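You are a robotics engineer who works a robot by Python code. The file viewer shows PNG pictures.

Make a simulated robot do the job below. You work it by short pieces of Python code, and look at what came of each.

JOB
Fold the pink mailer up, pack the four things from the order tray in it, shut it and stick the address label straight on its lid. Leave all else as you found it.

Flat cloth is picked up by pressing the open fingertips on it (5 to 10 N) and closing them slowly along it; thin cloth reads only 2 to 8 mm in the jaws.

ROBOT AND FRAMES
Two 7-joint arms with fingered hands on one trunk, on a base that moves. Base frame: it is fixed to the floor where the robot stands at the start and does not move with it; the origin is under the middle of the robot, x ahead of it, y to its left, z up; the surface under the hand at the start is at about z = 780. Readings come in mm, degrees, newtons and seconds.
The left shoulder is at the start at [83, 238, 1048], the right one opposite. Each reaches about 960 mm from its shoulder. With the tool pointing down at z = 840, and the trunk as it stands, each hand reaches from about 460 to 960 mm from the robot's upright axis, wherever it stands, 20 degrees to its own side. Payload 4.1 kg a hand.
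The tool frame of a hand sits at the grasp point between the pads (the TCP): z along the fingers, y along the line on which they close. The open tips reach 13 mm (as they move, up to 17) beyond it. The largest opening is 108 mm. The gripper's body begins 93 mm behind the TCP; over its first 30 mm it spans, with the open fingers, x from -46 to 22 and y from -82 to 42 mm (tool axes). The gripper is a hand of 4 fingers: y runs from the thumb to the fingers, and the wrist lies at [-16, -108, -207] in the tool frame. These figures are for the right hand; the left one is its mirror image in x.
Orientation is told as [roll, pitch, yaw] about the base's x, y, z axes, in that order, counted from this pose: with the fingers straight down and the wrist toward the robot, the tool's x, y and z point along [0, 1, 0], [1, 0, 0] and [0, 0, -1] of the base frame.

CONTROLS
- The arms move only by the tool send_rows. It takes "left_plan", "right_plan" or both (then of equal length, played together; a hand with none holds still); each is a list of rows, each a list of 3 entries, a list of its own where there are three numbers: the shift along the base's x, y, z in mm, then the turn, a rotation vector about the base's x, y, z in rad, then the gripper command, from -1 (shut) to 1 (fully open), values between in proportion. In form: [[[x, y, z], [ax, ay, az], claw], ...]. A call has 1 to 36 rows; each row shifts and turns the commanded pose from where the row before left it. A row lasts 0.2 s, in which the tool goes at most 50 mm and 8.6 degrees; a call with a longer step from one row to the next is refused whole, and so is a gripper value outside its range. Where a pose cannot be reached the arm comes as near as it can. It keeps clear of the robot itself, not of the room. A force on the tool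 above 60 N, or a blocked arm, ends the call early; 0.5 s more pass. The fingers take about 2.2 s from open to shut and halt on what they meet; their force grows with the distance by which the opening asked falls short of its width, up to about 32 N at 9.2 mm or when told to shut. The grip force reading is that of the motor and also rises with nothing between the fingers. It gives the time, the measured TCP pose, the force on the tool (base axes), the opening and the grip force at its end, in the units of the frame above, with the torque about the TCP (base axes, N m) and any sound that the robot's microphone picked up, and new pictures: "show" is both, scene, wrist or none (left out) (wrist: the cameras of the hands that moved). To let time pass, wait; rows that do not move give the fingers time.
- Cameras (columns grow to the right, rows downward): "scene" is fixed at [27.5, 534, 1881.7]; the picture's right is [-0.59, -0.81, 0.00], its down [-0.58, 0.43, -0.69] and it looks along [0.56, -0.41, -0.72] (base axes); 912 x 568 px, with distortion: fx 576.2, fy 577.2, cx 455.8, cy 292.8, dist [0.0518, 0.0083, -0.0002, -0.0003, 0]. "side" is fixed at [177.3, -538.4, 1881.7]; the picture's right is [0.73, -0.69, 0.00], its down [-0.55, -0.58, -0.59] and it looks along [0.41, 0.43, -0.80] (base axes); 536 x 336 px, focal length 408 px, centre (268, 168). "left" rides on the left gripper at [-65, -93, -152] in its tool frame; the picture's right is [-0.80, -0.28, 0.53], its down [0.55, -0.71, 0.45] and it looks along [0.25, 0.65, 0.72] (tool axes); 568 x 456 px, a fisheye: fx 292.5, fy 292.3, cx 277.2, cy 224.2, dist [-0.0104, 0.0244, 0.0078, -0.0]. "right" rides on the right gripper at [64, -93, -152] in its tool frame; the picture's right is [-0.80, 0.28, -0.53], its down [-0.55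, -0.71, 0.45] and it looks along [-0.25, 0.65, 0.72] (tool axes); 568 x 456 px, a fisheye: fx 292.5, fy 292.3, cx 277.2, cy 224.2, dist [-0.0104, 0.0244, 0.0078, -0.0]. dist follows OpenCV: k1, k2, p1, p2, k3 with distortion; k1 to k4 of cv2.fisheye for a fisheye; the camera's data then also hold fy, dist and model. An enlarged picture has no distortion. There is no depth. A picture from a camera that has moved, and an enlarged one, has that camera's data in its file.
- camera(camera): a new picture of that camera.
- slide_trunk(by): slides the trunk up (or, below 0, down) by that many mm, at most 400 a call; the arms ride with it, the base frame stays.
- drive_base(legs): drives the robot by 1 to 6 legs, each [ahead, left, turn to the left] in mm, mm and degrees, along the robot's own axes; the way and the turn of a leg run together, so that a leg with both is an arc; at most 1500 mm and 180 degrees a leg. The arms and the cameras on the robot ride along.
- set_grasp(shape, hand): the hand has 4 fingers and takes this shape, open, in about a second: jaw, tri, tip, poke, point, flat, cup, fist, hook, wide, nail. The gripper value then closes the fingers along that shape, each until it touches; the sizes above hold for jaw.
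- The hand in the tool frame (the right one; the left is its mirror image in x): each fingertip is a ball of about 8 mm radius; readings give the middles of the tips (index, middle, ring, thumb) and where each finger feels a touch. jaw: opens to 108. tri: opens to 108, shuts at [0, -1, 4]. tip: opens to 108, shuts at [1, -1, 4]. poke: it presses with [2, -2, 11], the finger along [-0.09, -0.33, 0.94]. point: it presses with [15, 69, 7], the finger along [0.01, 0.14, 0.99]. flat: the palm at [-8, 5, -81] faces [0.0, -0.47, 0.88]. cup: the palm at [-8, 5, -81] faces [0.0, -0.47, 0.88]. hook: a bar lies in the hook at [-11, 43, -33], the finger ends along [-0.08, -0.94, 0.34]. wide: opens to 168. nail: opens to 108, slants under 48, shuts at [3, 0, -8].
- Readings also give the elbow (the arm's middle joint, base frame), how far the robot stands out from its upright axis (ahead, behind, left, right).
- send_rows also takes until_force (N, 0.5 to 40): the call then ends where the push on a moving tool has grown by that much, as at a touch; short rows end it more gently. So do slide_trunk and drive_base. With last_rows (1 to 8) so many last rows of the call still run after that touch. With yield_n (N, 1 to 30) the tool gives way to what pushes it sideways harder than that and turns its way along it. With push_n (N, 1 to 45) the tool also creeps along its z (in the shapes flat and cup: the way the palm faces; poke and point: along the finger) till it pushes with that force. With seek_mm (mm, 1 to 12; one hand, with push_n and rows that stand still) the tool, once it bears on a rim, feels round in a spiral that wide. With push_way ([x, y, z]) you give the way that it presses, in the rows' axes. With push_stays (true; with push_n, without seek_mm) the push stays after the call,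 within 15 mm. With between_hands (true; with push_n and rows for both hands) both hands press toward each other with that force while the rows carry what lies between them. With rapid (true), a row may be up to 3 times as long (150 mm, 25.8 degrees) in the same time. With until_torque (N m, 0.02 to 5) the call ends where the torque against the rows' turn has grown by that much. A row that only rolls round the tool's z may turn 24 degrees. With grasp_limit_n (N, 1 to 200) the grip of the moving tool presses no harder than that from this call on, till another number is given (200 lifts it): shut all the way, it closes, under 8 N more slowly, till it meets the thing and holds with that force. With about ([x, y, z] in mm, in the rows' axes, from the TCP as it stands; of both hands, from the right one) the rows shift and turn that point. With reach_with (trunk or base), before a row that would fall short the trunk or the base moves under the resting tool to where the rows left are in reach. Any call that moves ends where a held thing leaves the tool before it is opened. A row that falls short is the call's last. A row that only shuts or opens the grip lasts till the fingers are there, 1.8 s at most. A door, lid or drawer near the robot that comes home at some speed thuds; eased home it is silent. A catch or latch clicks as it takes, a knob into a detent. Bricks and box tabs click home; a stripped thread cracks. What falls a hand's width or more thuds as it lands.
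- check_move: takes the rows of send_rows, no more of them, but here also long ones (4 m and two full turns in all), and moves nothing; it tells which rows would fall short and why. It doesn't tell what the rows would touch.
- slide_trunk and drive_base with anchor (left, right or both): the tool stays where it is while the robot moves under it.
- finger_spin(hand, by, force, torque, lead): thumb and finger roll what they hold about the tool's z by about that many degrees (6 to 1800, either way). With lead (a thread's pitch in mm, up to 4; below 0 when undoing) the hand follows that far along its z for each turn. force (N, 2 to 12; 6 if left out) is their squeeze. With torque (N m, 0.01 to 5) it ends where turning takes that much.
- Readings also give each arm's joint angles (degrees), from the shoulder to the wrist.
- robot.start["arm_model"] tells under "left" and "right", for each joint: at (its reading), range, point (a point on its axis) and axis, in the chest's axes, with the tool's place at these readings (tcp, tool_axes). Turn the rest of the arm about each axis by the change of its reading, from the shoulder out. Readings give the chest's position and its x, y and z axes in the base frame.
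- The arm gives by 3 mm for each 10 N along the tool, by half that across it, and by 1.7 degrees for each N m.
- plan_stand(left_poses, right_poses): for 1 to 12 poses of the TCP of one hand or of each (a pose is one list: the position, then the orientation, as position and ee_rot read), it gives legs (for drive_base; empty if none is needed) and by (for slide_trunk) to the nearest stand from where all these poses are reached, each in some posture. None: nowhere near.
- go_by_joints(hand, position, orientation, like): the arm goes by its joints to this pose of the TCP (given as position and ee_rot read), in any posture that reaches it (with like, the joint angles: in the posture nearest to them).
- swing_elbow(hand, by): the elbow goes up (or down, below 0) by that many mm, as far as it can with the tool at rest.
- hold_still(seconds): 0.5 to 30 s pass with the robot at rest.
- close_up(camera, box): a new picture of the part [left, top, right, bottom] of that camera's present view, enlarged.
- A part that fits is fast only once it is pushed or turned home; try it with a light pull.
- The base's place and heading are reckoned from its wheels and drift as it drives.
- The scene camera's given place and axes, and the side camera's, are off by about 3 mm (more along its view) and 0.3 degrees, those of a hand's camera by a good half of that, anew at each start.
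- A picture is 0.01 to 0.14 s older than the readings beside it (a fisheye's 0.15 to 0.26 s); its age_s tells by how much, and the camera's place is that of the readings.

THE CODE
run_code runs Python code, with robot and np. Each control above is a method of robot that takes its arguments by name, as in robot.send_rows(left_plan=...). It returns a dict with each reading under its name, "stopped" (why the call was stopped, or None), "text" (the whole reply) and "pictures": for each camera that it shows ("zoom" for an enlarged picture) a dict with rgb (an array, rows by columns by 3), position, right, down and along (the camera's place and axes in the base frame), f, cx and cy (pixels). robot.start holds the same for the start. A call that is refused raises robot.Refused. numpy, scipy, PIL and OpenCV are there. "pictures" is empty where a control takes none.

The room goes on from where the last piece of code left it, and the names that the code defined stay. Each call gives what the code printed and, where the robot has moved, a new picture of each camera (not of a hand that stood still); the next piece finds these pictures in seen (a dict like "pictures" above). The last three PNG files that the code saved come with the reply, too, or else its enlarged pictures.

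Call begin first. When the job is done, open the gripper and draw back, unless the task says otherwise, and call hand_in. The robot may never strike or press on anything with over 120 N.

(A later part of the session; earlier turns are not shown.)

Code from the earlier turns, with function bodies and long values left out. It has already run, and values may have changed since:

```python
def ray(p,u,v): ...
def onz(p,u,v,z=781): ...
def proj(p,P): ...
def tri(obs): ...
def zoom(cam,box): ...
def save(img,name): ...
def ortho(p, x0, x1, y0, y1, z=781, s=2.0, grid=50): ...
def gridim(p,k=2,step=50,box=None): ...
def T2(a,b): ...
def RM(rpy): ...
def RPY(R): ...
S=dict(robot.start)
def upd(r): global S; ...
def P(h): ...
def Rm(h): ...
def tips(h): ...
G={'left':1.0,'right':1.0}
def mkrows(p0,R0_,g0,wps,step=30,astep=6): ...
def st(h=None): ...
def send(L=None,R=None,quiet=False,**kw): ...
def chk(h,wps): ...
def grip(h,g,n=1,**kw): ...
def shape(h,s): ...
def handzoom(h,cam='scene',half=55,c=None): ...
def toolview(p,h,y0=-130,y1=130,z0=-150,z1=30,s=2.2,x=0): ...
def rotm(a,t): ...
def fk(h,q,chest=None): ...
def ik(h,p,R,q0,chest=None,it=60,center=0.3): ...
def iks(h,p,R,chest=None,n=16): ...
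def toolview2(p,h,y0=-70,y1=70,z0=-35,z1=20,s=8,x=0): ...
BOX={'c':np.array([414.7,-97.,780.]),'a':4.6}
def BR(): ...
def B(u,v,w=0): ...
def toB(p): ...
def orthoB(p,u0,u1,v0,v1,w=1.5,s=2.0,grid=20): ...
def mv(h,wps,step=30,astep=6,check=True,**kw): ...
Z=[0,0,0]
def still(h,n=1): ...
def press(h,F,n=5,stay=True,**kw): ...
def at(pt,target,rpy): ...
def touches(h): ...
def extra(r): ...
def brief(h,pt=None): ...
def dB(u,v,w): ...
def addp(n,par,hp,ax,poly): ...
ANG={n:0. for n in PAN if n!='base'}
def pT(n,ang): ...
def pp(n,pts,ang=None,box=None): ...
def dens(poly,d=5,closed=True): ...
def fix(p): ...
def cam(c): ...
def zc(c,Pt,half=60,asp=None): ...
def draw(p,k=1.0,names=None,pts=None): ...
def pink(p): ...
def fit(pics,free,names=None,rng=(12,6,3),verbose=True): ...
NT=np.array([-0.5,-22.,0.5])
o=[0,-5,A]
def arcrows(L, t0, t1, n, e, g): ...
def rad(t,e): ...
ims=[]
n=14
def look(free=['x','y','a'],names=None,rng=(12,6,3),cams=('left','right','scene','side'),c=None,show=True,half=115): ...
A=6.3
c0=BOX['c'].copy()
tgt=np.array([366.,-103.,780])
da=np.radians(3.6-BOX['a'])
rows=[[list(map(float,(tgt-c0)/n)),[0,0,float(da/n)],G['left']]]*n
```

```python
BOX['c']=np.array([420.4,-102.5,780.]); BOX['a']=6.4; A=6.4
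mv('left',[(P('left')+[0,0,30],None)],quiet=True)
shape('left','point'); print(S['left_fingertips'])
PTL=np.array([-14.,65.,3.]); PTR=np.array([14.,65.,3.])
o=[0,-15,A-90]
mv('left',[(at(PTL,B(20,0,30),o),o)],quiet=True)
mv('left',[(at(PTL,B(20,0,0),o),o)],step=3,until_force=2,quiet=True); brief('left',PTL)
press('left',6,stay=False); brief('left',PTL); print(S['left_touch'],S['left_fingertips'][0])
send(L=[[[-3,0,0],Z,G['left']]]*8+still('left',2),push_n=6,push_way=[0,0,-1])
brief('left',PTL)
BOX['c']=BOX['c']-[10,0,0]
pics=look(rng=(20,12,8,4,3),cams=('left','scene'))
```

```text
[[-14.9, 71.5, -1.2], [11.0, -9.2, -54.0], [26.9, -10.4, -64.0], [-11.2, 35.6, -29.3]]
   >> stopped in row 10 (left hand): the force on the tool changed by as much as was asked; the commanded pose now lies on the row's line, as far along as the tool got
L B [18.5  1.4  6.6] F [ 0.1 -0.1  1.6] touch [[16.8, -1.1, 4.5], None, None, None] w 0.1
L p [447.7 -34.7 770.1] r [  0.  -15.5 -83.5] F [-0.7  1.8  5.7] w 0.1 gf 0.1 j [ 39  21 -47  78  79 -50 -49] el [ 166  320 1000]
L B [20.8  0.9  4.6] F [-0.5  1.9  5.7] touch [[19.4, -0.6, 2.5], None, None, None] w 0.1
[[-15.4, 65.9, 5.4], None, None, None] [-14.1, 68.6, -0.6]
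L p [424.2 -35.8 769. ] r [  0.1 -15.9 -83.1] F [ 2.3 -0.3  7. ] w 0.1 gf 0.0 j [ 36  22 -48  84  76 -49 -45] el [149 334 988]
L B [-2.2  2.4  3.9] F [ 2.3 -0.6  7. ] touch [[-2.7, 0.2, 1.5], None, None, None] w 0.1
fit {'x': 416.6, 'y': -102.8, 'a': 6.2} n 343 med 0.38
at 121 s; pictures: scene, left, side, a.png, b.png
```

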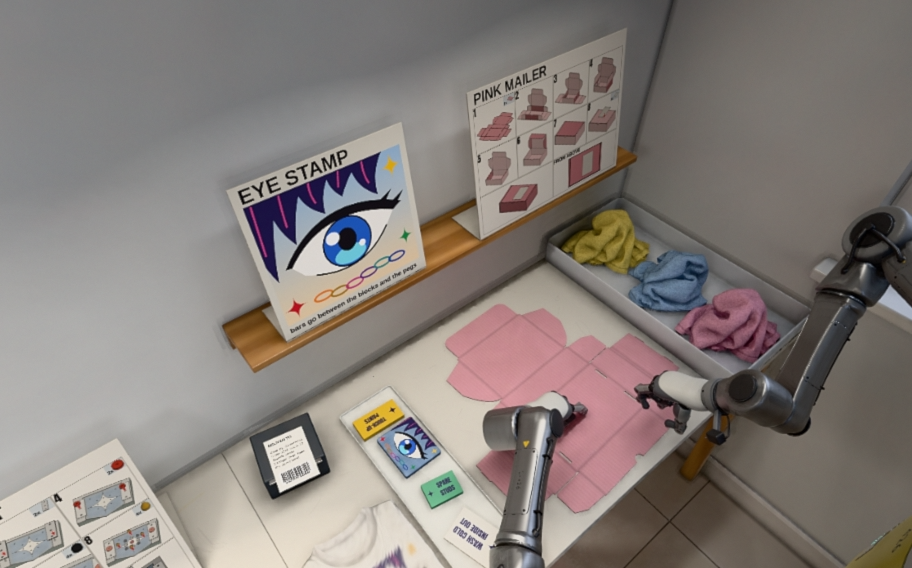

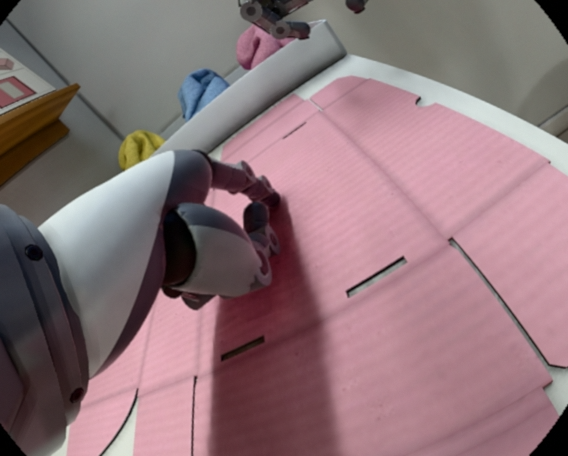

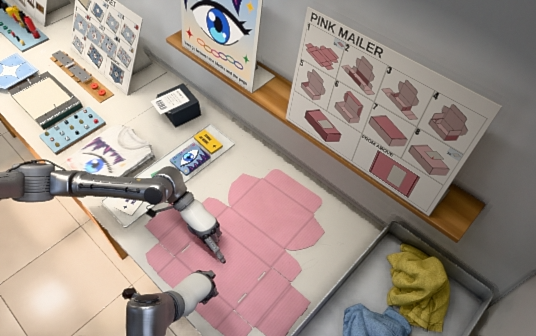

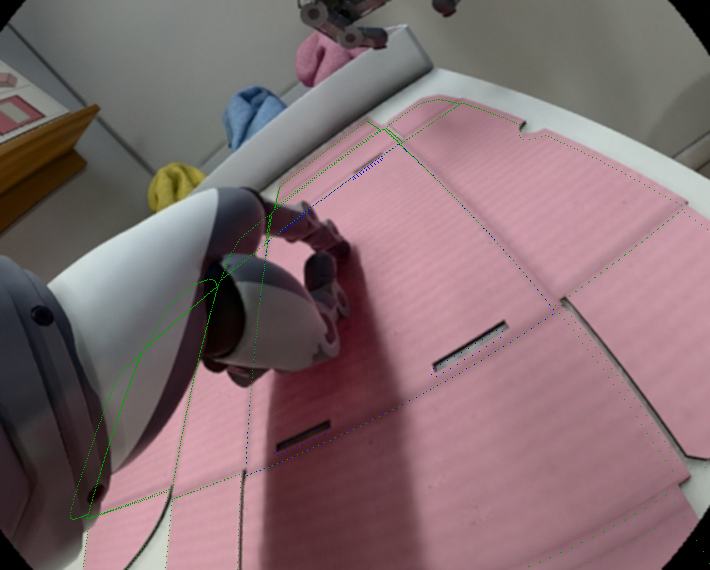

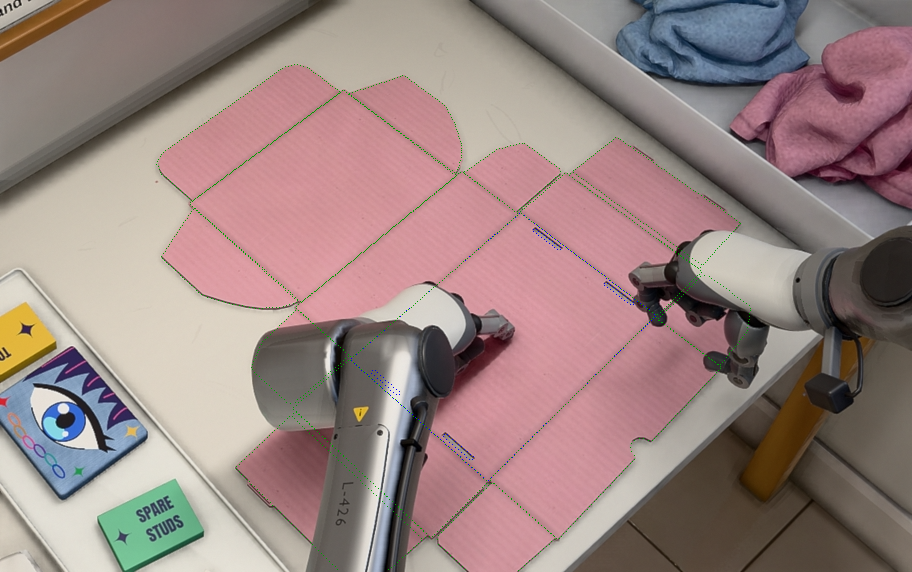

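```python
A=BOX['a']
mv('left',[(P('left')+[0,0,50],None)],quiet=True)
shape('left','jaw')
def hold(h,u,v,yaw,g=0.6,F=20,w0=40,pitch=0):
    o=[0,pitch,BOX['a']+yaw]
    mv(h,[(B(u,v,w0),o,g),(B(u,v,24),o,g)],quiet=True); grip(h,g,n=2,quiet=True)
    mv(h,[(B(u,v,5),o)],step=3,until_force=3,quiet=True)
    press(h,F,quiet=True); brief(h)
hold('left',5,35,-90,0.6,28)
pics=look(rng=(8,4,3),show=False)
A=BOX['a']; o=[0,-5,A]
mv('right',[(at(NT,B(-153,35,50),o),o),(at(NT,B(-153,35,8),o),o)],quiet=True)
mv('right',[(at(NT,B(-153,35,-6),o),o)],step=2,until_force=2,quiet=True); brief('right',NT)
send(R=still('right',3)+[[dB(1.5,0,0),Z,G['right']]]*6+still('right',2),push_n=3,push_way=[0,0,-1],quiet=True); brief('right',NT)
send(R=still('right',5),push_n=10,push_way=dB(1,0,0),quiet=True); brief('right',NT)
ims=[]
for t0,t1 in ((0,6),(6,14),(14,24),(24,36)):
    send(R=arcrows(69,t0,t1,6,(1,0),G['right'])+still('right',2),push_n=10,push_way=rad((t0+t1)/2,(1,0)),quiet=True); brief('right',NT)
    ims.append(zc('right',B(-130,50,10),70)['rgb'])
    if S.get('right_touch') is None: break
save(np.vstack([np.hstack((ims*4)[:2]),np.hstack((ims*4)[2:4])]),'a.png')
```

```text
>> stopped in row 5 (left hand): the force on the tool changed by as much as was asked; the commanded pose now lies on the row's line, as far along as the tool got
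L B [ 5.4 32.5 15.7] F [-3.6  2.4 30.3] touch [None, [14.5, -18.2, 4.3], None, [9.1, 92.1, 4.0]] w 85.3
fit {'x': 416.1, 'y': -103.5, 'a': 6.4} n 857 med 0.96
   >> stopped in row 7 (right hand): the force on the tool changed by as much as was asked; the commanded pose now lies on the row's line, as far along as the tool got
R B [-154.2   34.1    0.6] F [-0.4  0.9  0.4] touch [[-108.0, 38.2, 3.2], None, None, [-156.3, 38.3, 0.5]] w 36.8
R B [-143.2   34.3    0.5] F [-3.3  0.7  3.2] touch [None, None, None, [-145.5, 36.3, 1.2]] w 38.2
R B [-142.9   35.5    1.3] F [-7.6 -0.3  4.7] touch [None, None, None, [-146.6, 33.4, 0.9]] w 39.7
R B [-143.6   34.9    5. ] F [-11.8  -1.1  -1.1] touch [None, None, None, [-144.8, 28.8, 5.6]] w 38.3
R B [-144.    35.4   14.8] F [-11.1  -0.8  -0.9] touch [None, None, None, [-144.0, 29.9, 15.6]] w 37.3
R B [-139.7   36.1   27.2] F [-10.8   0.5  -0.4] touch [None, None, None, [-140.1, 31.0, 27.9]] w 37.2
R B [-118.1   35.4   34.8] F [-0.5 -0.2  0.5] touch None w 37.7
at 143 s; pictures: scene, right, left, side, a.png
```

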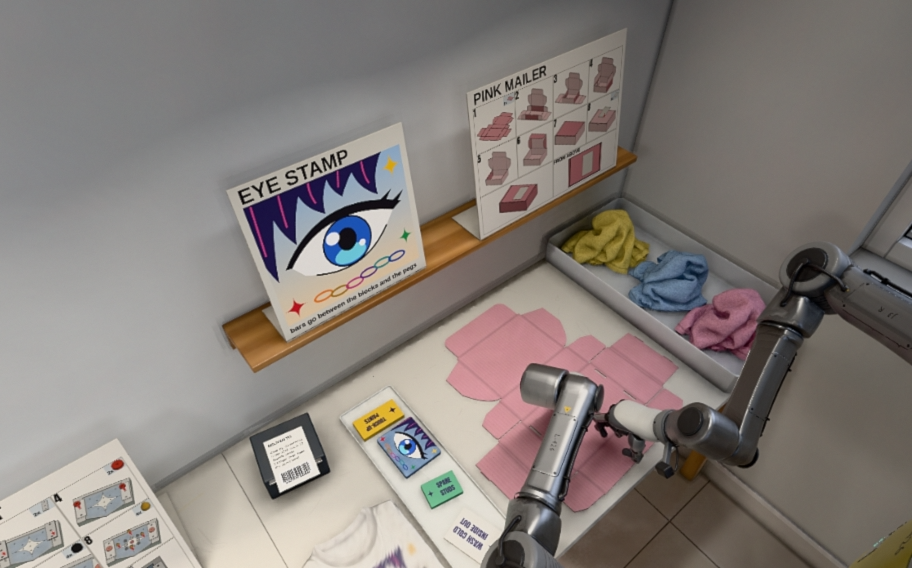

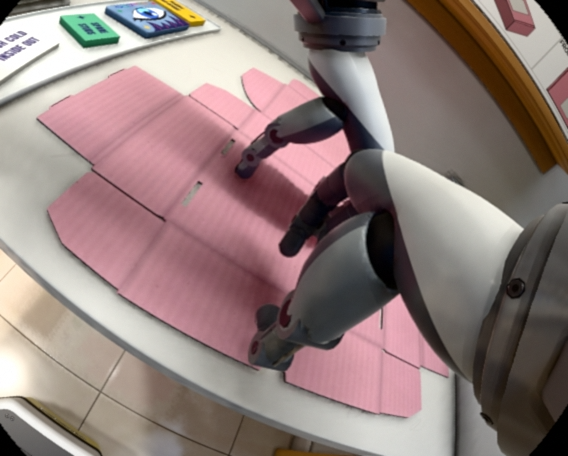

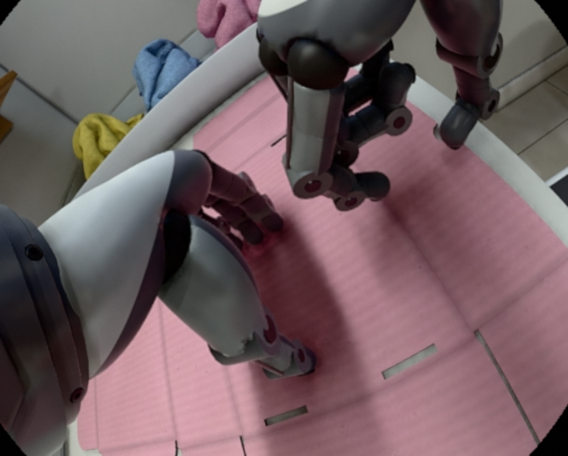

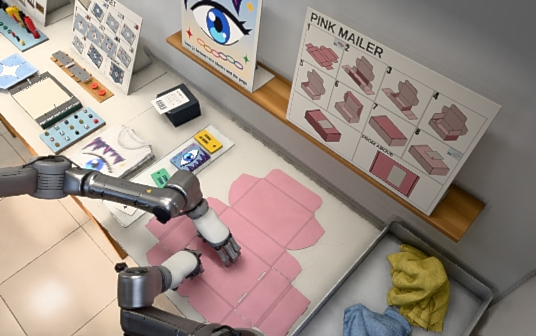

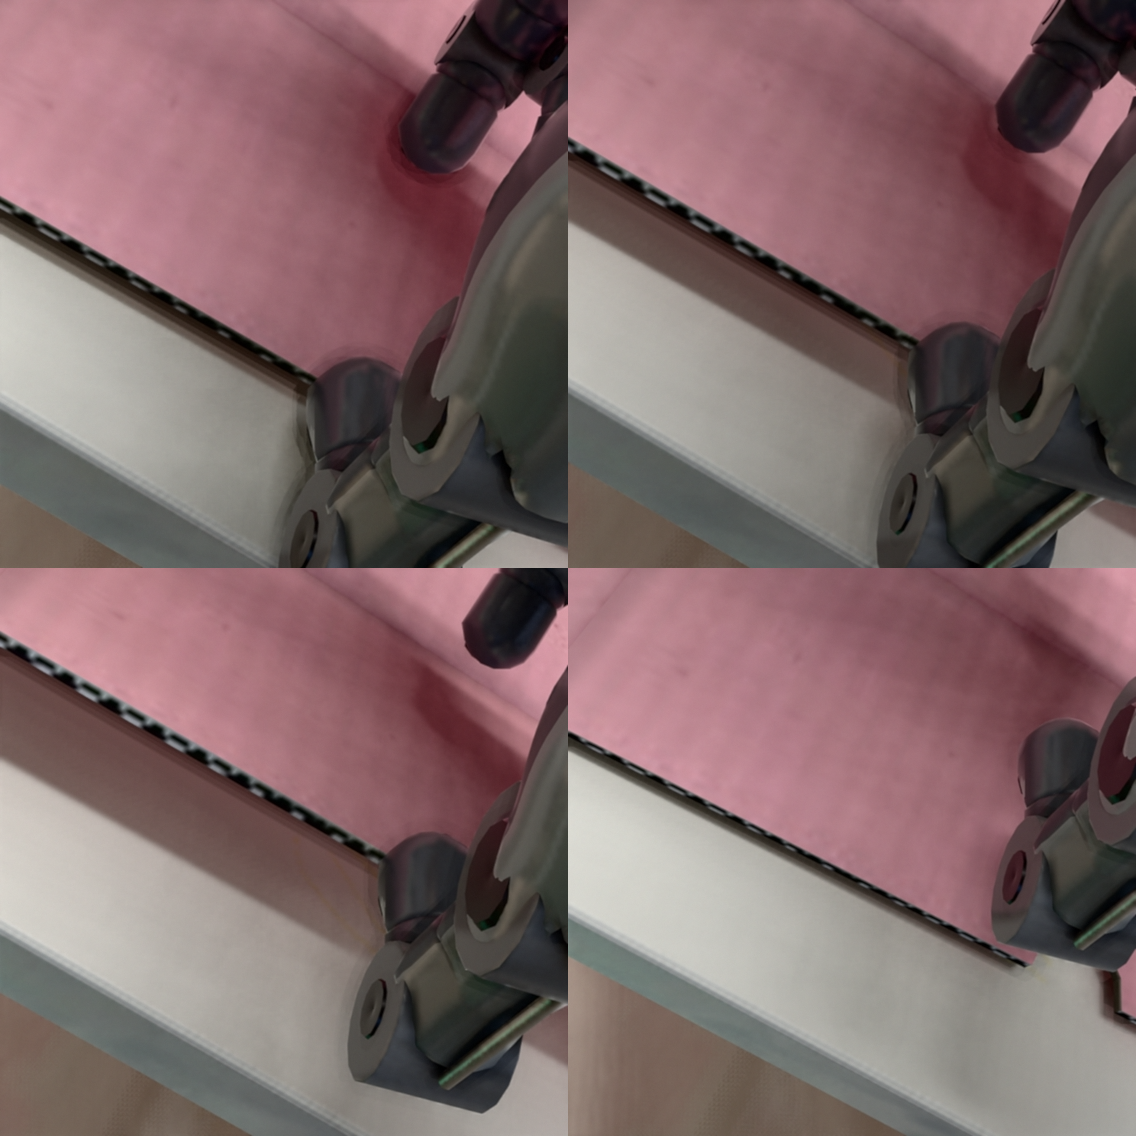

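```python
def mv2(wl,wr,step=30,astep=6,check=True,**kw):
    L=[];R=[];sl=(P('left'),Rm('left'),G['left']);sr=(P('right'),Rm('right'),G['right'])
    def nxt(s,w):
        return (s[0] if w[0] is None else np.array(w[0],float), s[1] if len(w)<2 or w[1] is None else (np.array(w[1]) if np.ndim(w[1])==2 else RM(w[1])), s[2] if len(w)<3 or w[2] is None else w[2])
    for a,b in zip(wl,wr):
        a=nxt(sl,a);b=nxt(sr,b)
        n=max(len(mkrows(*sl,[a],step,astep)),len(mkrows(*sr,[b],step,astep)))
        L+=mkrows(*sl,[a+(n,)]);R+=mkrows(*sr,[b+(n,)]);sl,sr=a,b
    if check:
        r=robot.check_move(left_plan=L[:36],right_plan=R[:36])
        if 'every row is in reach' not in r['text']: print(r['text']); raise RuntimeError('not in reach')
    return send(L=L,R=R,**kw)
mv('right',[(P('right')+[-10,-40,70],None)],quiet=True)
mv('left',[(P('left')+[0,0,60],None)],quiet=True)
shape('left','nail'); grip('left',-0.3,n=3,quiet=True)
pics=look(['x','y','a','F'],rng=(8,4,3),show=False); A=BOX['a']
NIR=np.array([1.5,23.5,1.0]); NIL=NIR*[-1,1,1]
o=[0,6,A]
mv2([(at(NIL,B(83,212,70),o),o),(at(NIL,B(83,212,12),o),o)],[(at(NIR,B(83,-208,110),o),o),(at(NIR,B(83,-208,12),o),o)])
for h,pt,v in (('left',NIL,212),('right',NIR,-208)):
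    mv(h,[(at(pt,B(83,v,-6),o),o)],step=2,until_force=2,quiet=True); brief(h,pt)
save(np.hstack([zc('left',B(80,212,0),60)['rgb'],zc('right',B(80,-208,0),60)['rgb']]),'a.png')
```

```text
fit {'x': 416.5, 'y': -103.3, 'a': 6.3, 'F': 4.4} n 987 med 0.93
L p [451.6 113.7 795.5] r [0.2 6.  6.1] F [ 0.1 -0.1  0.1] w 39.0 gf 0.0 j [ 27  18 -42  95   6 -84  56] el [ 97 324 949]
R p [ 499.9 -302.8  795.9] r [0.1 6.  6.5] F [-0.6 -0.1 -0.2] w 37.8 gf 0.0 j [  72   57 -117   91   30  -26   93] el [ 206 -480 1241]
   >> stopped in row 9 (left hand): the force on the tool changed by as much as was asked; the commanded pose now lies on the row's line, as far along as the tool got
L B [ 82.9 211.4   0.4] F [ 0.2 -0.   1.9] touch [[83.6, 209.0, 0.3], None, None, None] w 38.6
   >> stopped in row 9 (right hand): the force on the tool changed by as much as was asked; the commanded pose now lies on the row's line, as far along as the tool got
R B [  84.2 -209.4   -0.8] F [-0.1 -0.8  0.2] touch [[85.3, -206.6, -0.7], None, None, None] w 38.1
at 158 s; pictures: scene, right, left, side, a.png
```

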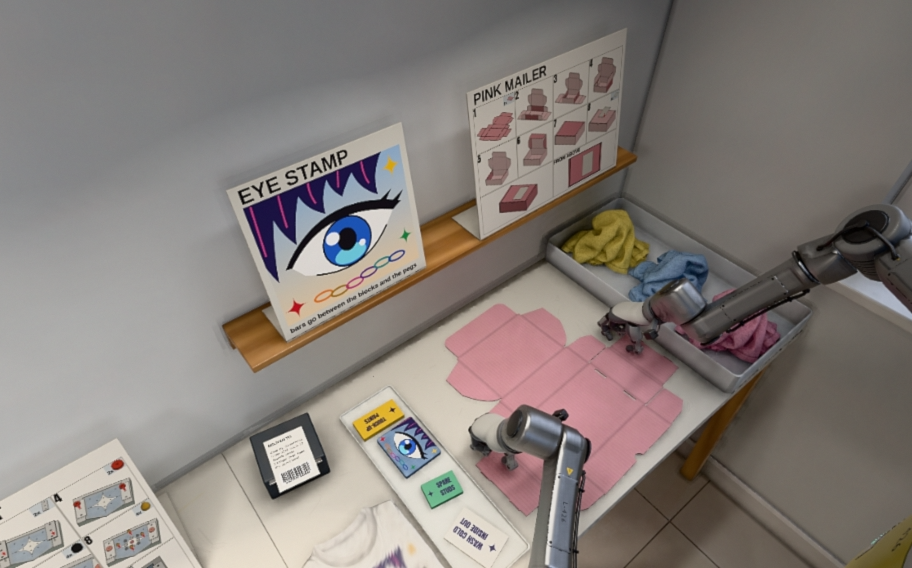

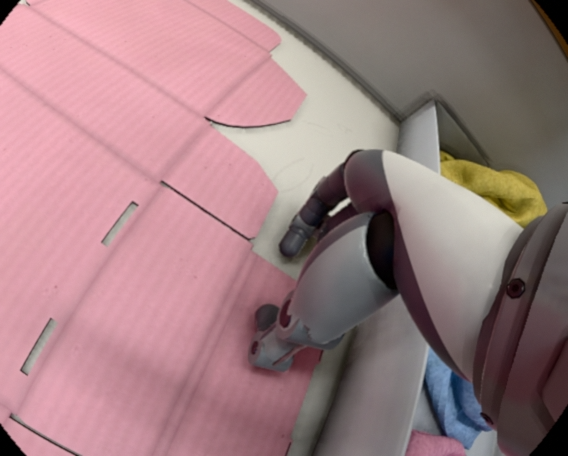

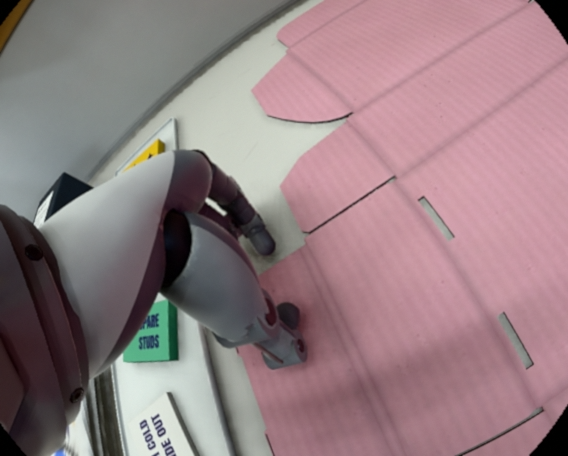

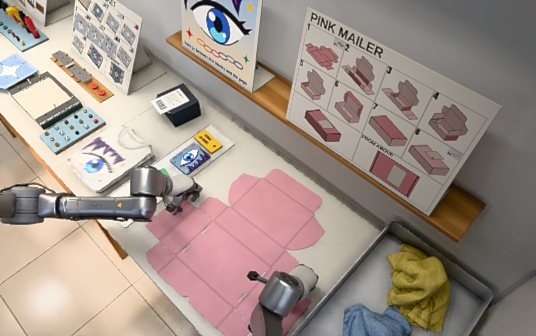

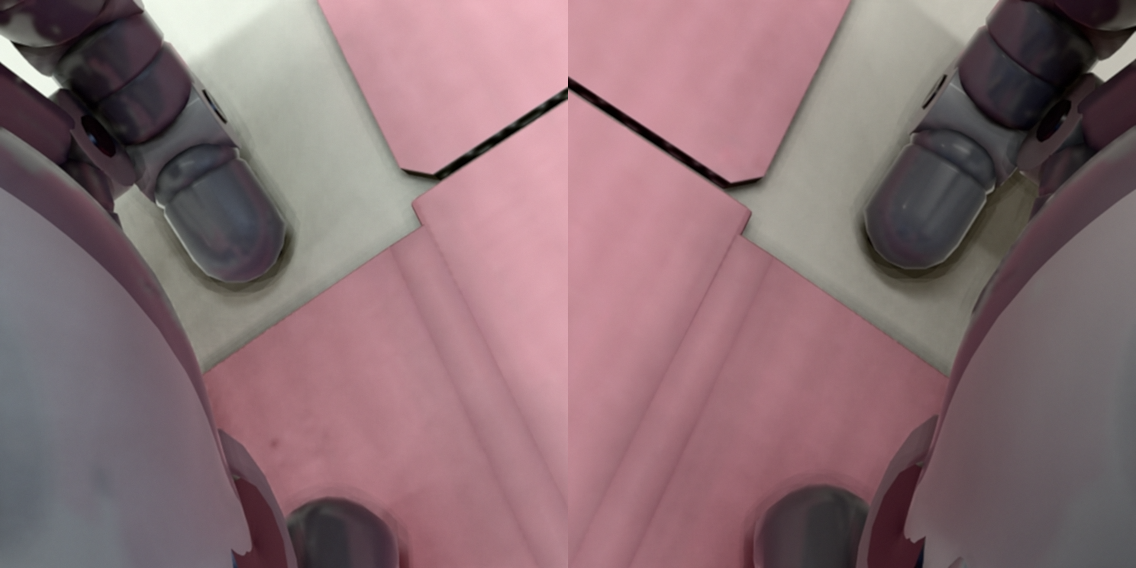

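```python
n=20
Lr=[[[-54/n,-4/n,0],Z,G['left']]]*n; Rr=[[[-75/n,-4/n,0],Z,G['right']]]*n
send(L=still('left',2)+Lr+still('left',2),R=still('right',2)+Rr+still('right',2),push_n=2,push_way=[0,0,-1])
mv2([(P('left')+[4,0,0],None),(P('left')+[4,0,70],None)],[(P('right')+[4,0,0],None),(P('right')+[4,0,70],None)],quiet=True)
BOX['c']=np.array([362.,-107,780]);BOX['a']=3.6
pics=look(rng=(20,12,8,4,3))
```

```text
L p [398.4 111.9 783.8] r [0.3 6.  6.6] F [-1.1  0.6  0.5] w 39.5 gf 0.1 j [ 21  18 -44 102   2 -86  57] el [ 54 328 930]
R p [ 423.6 -309.9  783.8] r [0.1 6.  6.5] F [-0.3  0.   1.1] w 37.9 gf 0.1 j [  64   64 -111  103   18  -34   97] el [ 158 -524 1226]
fit {'x': 362.2, 'y': -102.1, 'a': 3.3} n 1003 med 0.82
at 164 s; pictures: scene, right, left, side, a.png, b.png, c.png
```

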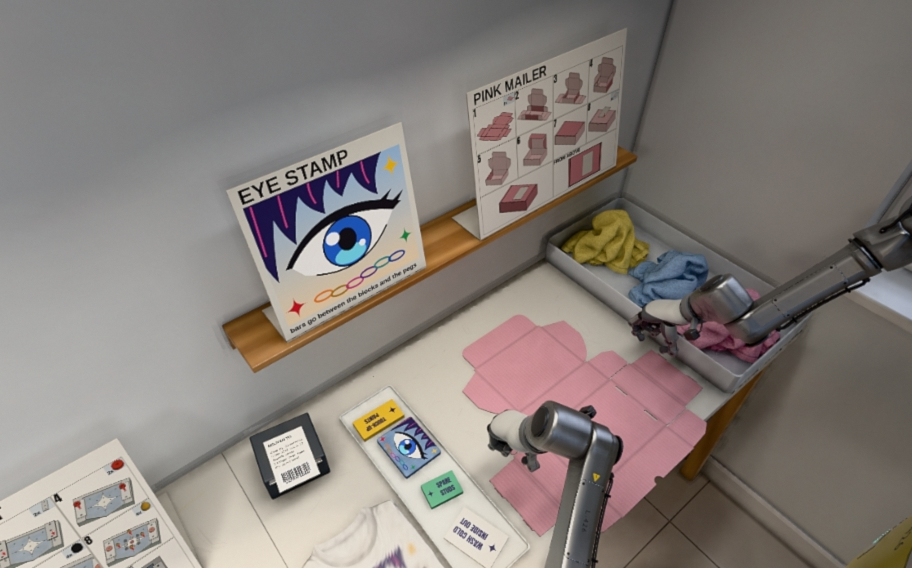

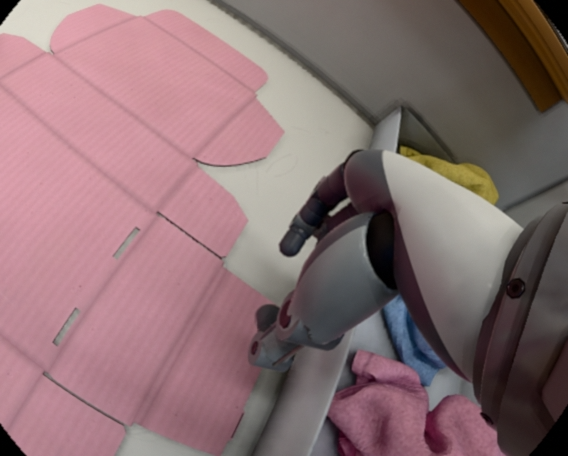

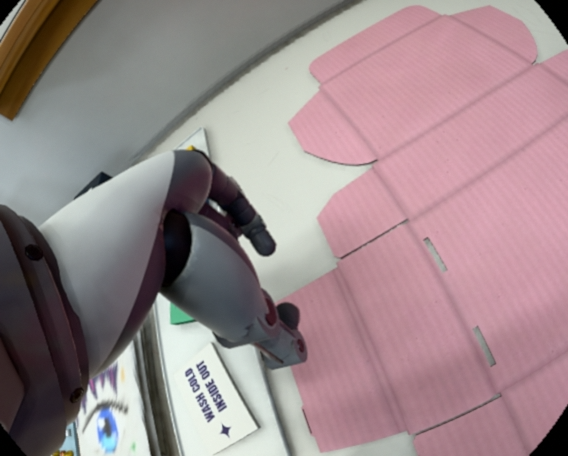

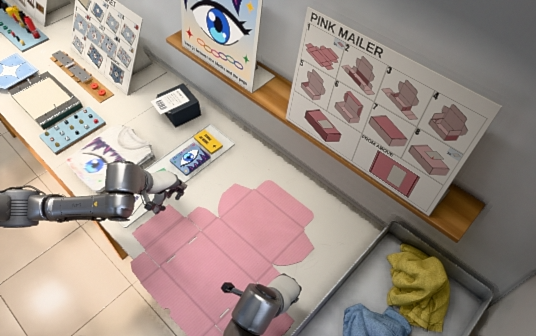

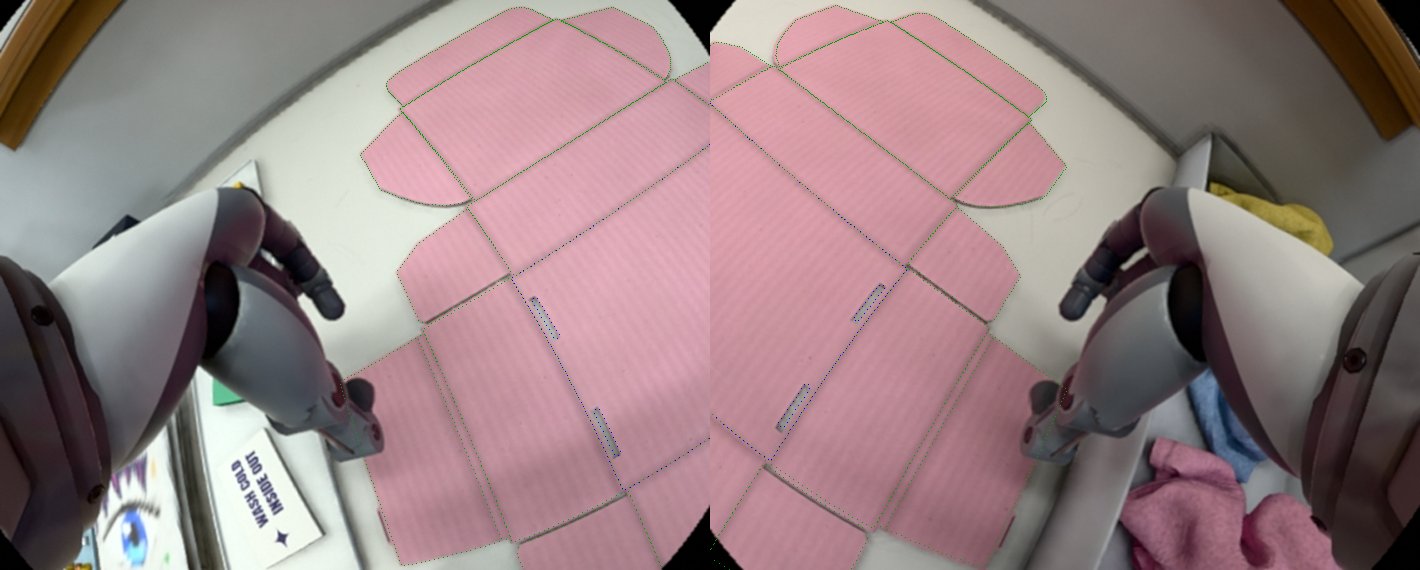

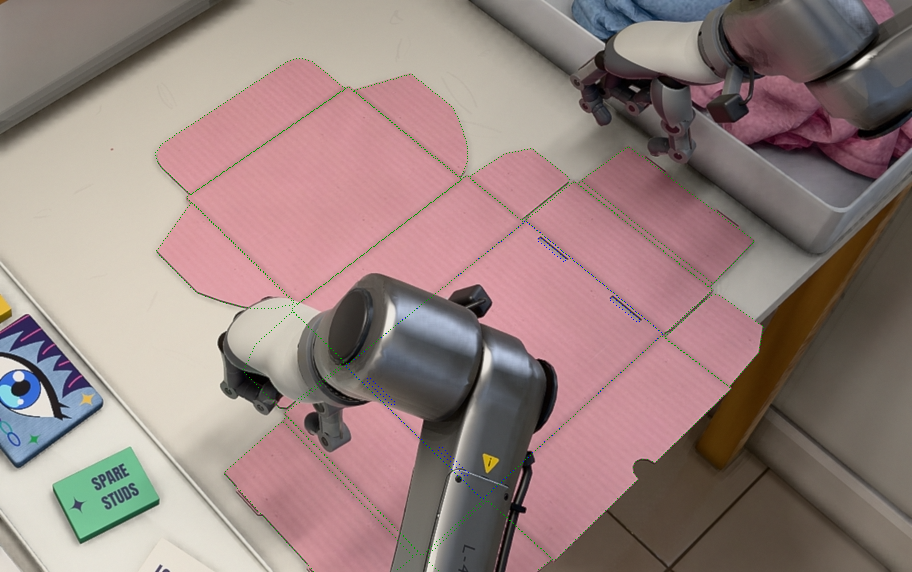

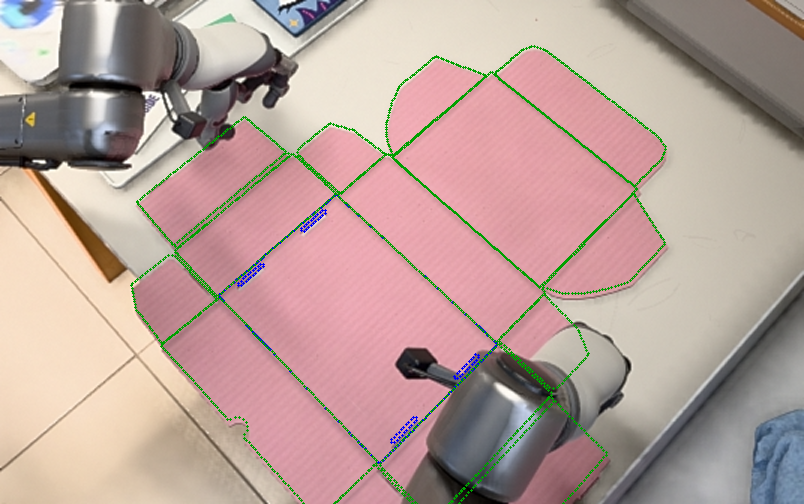

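```python
A=BOX['a']
mv('left',[(P('left')+[0,0,40],None)],quiet=True)
shape('left','jaw')
mv('right',[(B(-40,-150,150),[0,-5,A+15])],quiet=True)
hold('left',5,42,-90,0.5,28,w0=90)
TB=np.array([-0.5,-26.5,-8.])
o=[0,-25,A+10]
chk('right',[(at(TB,B(-165,-60,60),o),o),(at(TB,B(-165,-60,-14),o),o),(at(TB,B(-136,-60,-14),o),o)])
```

```text
>> stopped in row 4 (left hand): the force on the tool changed by as much as was asked; the commanded pose now lies on the row's line, as far along as the tool got
L B [ 4.9 39.8 15.8] F [-2.2  0.8 30.9] touch [[-7.6, -13.0, 3.8], [15.4, -6.0, 4.0], None, [7.3, 95.5, 4.2]] w 82.6
every row is in reach
right fingertips at the last pose, as now bent (base frame): [[278.0, -157.0, 788.0], [236.0, -178.0, 813.0], [233.0, -196.0, 820.0], [231.0, -170.0, 766.0]]
at 176 s; pictures: scene, right, left, side
```

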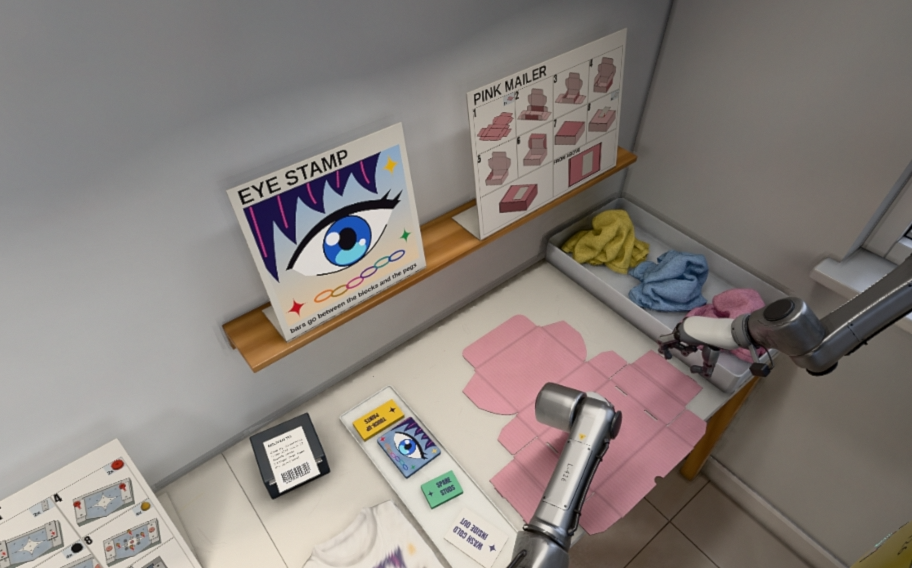

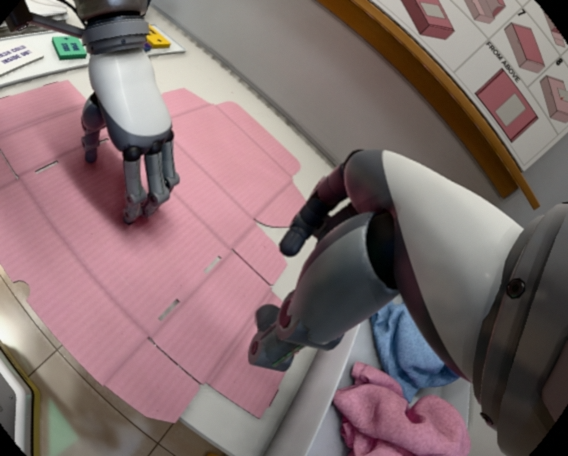

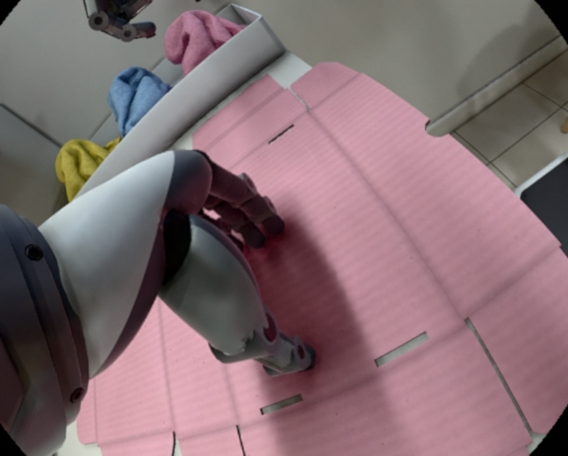

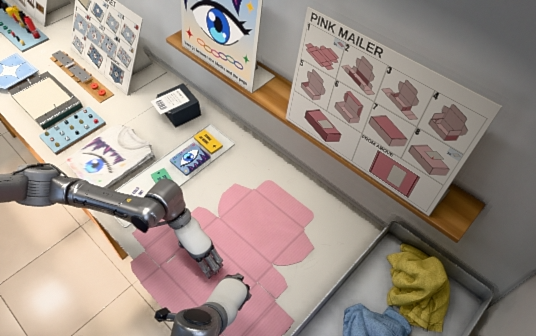

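```python
o=[0,-28,A+10]
def ballF(th,r=59,off=8.5,v=-62):
    t=np.radians(th); return B(-76.3-r*np.cos(t)-off*np.sin(t),v,1+r*np.sin(t)-off*np.cos(t))
mv('right',[(at(TB,B(-165,-62,60),o),o),(at(TB,B(-165,-62,-9),o),o)],step=20,quiet=True)
mv('right',[(at(TB,B(-136,-62,-9),o),o)],step=5,until_force=4,quiet=True); brief('right',TB)
for th in range(10,100,10):
    mv('right',[(at(TB,ballF(th-5),o),o,None,1),(at(TB,ballF(th),o),o,None,1),(None,None,None,2)],quiet=True,check=False)
    F=np.array(S['right_contact_force'])@BR(); t=np.radians(th)
    print(th,'Ft',round(-F[0]*np.sin(t)-F[2]*np.cos(t),1),end=' '); brief('right',TB)
    if S.get('right_touch') is None and th>20: break
ANG['F']=th
pics=look(['x','y','a','F'],rng=(8,4,3),cams=('left','right','scene'),c=B(-30,0,20),half=90)
```

```text
R B [-136.5  -62.6   -8.7] F [ 0.8 -0.1 -0.3] touch None w 38.6
10 Ft 1.5 R B [-135.5  -62.     1. ] F [-0.6 -0.5 -1.4] touch [None, None, None, [-136.6, -62.6, 8.7]] w 38.8
20 Ft 3.8 R B [-136.2  -63.5   12.2] F [-0.1  0.  -4. ] touch [None, None, None, [-134.7, -64.0, 18.6]] w 38.9
30 Ft 5.3 R B [-131.4  -62.    22.4] F [-1.   0.2 -5.5] touch [None, None, None, [-129.7, -63.5, 27.4]] w 39.4
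40 Ft 4.5 R B [-127.8  -61.1   34. ] F [-1.3 -0.8 -4.8] touch [None, None, None, [-124.6, -62.5, 39.5]] w 38.7
50 Ft 5.3 R B [-119.7  -61.5   40.7] F [-3.3 -0.3 -4.3] touch [None, None, None, [-114.3, -62.1, 45.8]] w 38.0
60 Ft 4.8 R B [-112.5  -62.8   47.6] F [-3.2 -0.1 -4.1] touch [None, None, None, [-107.9, -63.4, 51.1]] w 38.3
70 Ft 5.0 R B [-106.7  -62.5   53.6] F [-4.1 -1.6 -3.3] touch [None, None, None, [-101.5, -64.4, 55.3]] w 38.0
80 Ft 4.4 R B [-94.3 -62.2  59. ] F [-4.2 -0.7 -1.5] touch [None, None, None, [-85.7, -66.0, 53.3]] w 38.0
90 Ft 4.1 R B [-84.1 -61.5  59.7] F [-4.1 -1.9 -0.1] touch [None, None, None, [-75.9, -65.8, 56.6]] w 38.0
fit {'x': 362.4, 'y': -102.4, 'a': 3.3, 'F': 93.1} n 549 med 0.72
at 190 s; pictures: scene, right, left, side, a.png, b.png
```

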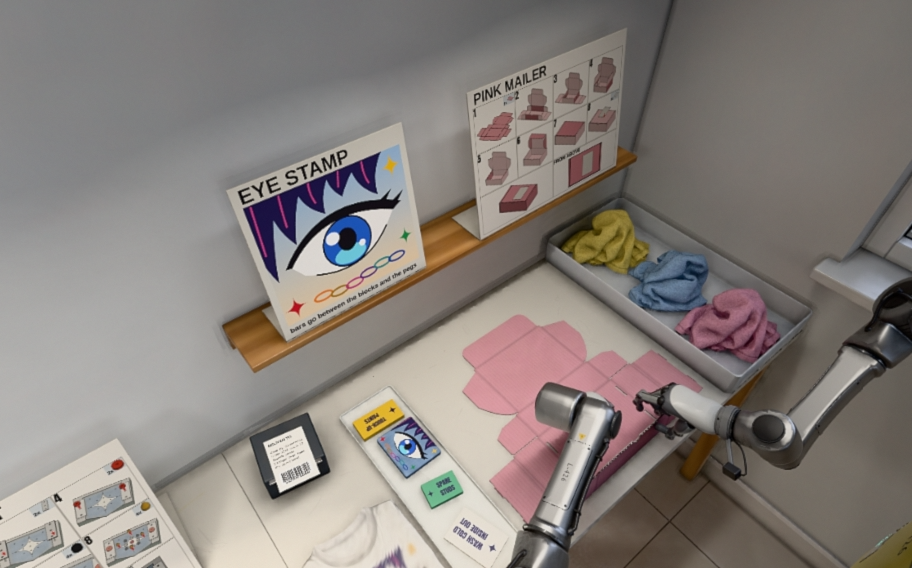

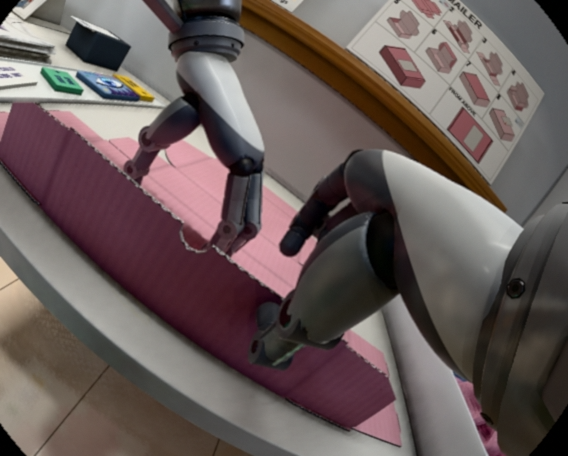

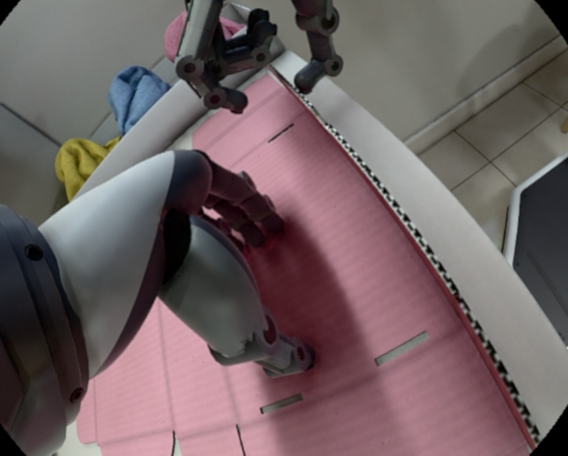

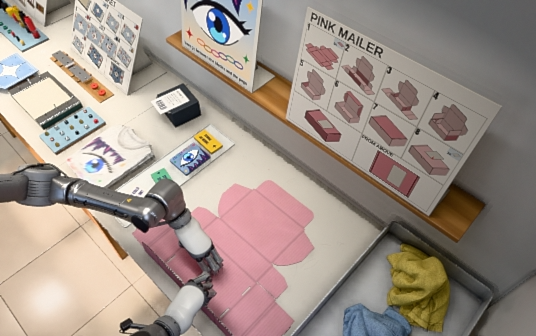

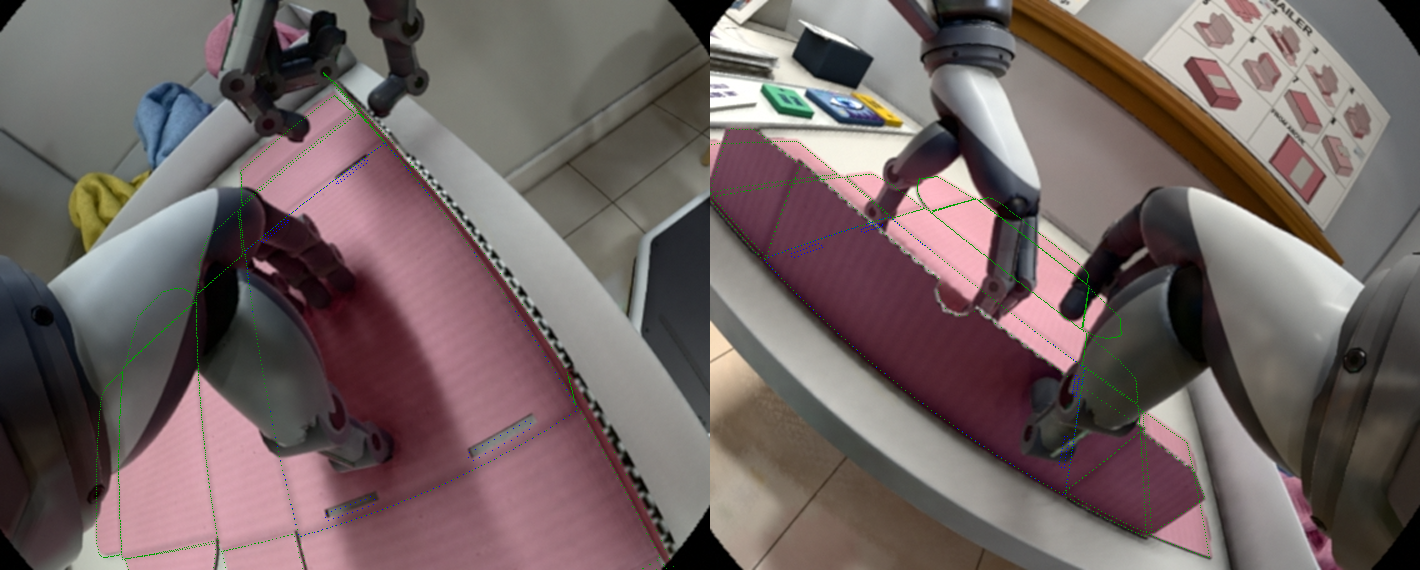

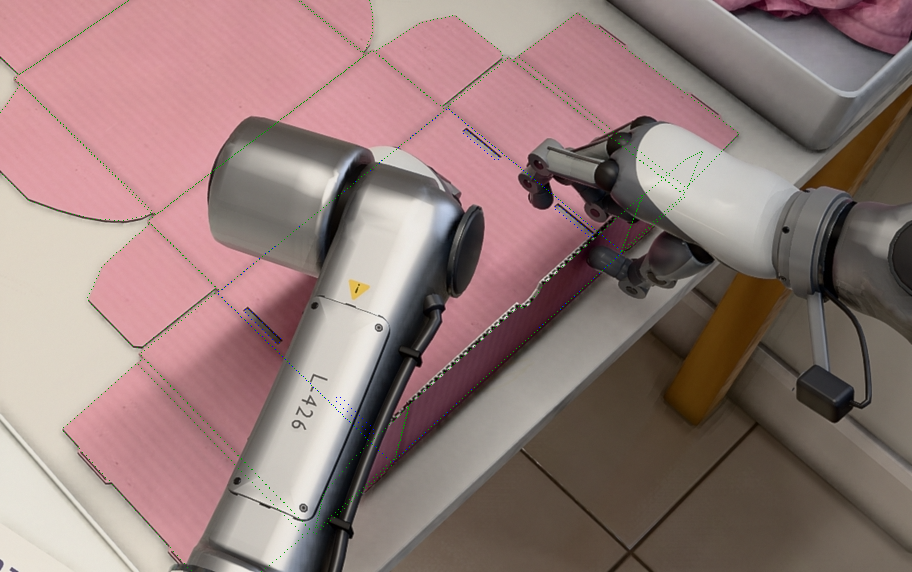

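```python
def foldF(ths,rep=True):
    for th in ths:
        mv('right',[(at(TB,ballF(th,off=9.5),o),o,None,1)],quiet=True,check=False)
    send(R=still('right',2),quiet=True)
    F=np.array(S['right_contact_force'])@BR(); t=np.radians(th)
    print(th,'Ft',round(-F[0]*np.sin(t)-F[2]*np.cos(t),1),end=' '); brief('right',TB)
foldF([95,100,105,110]); ANG['F']=112; look(['F'],names=['F','eFL','eFR'],rng=(8,4,3),cams=('left','right','scene'),show=False)
for t in (100,90,80,70): foldF([t+5,t])
ANG['F']=85
pics=look(['F'],names=['F','eFL','eFR'],rng=(15,8,4,3),cams=('left','right','scene'),c=B(-30,0,20),half=90)
```

```text
110 Ft 3.1 R B [-64.5 -62.   59.8] F [-3.2  0.8  0.4] touch [None, None, None, [-56.5, -65.8, 55.0]] w 38.6
fit {'F': 110.7} n 164 med 1.27
100 Ft 0.8 R B [-75.2 -63.2  61.8] F [-0.7  0.5  0.8] touch [None, None, None, [-67.1, -67.2, 57.2]] w 37.9
90 Ft 1.9 R B [-86.4 -62.   58.6] F [-1.9  0.   1. ] touch [None, None, None, [-78.3, -66.7, 53.3]] w 38.5
80 Ft 0.3 R B [-95.3 -62.9  57.3] F [-0.4  0.6  0.1] touch [None, None, None, [-87.3, -67.1, 53.6]] w 37.8
70 Ft -0.6 R B [-103.8  -61.9   53.6] F [ 0.4 -0.   0.6] touch None w 38.0
fit {'F': 77.7} n 216 med 1.45
at 201 s; pictures: scene, right, side, a.png, b.png
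```

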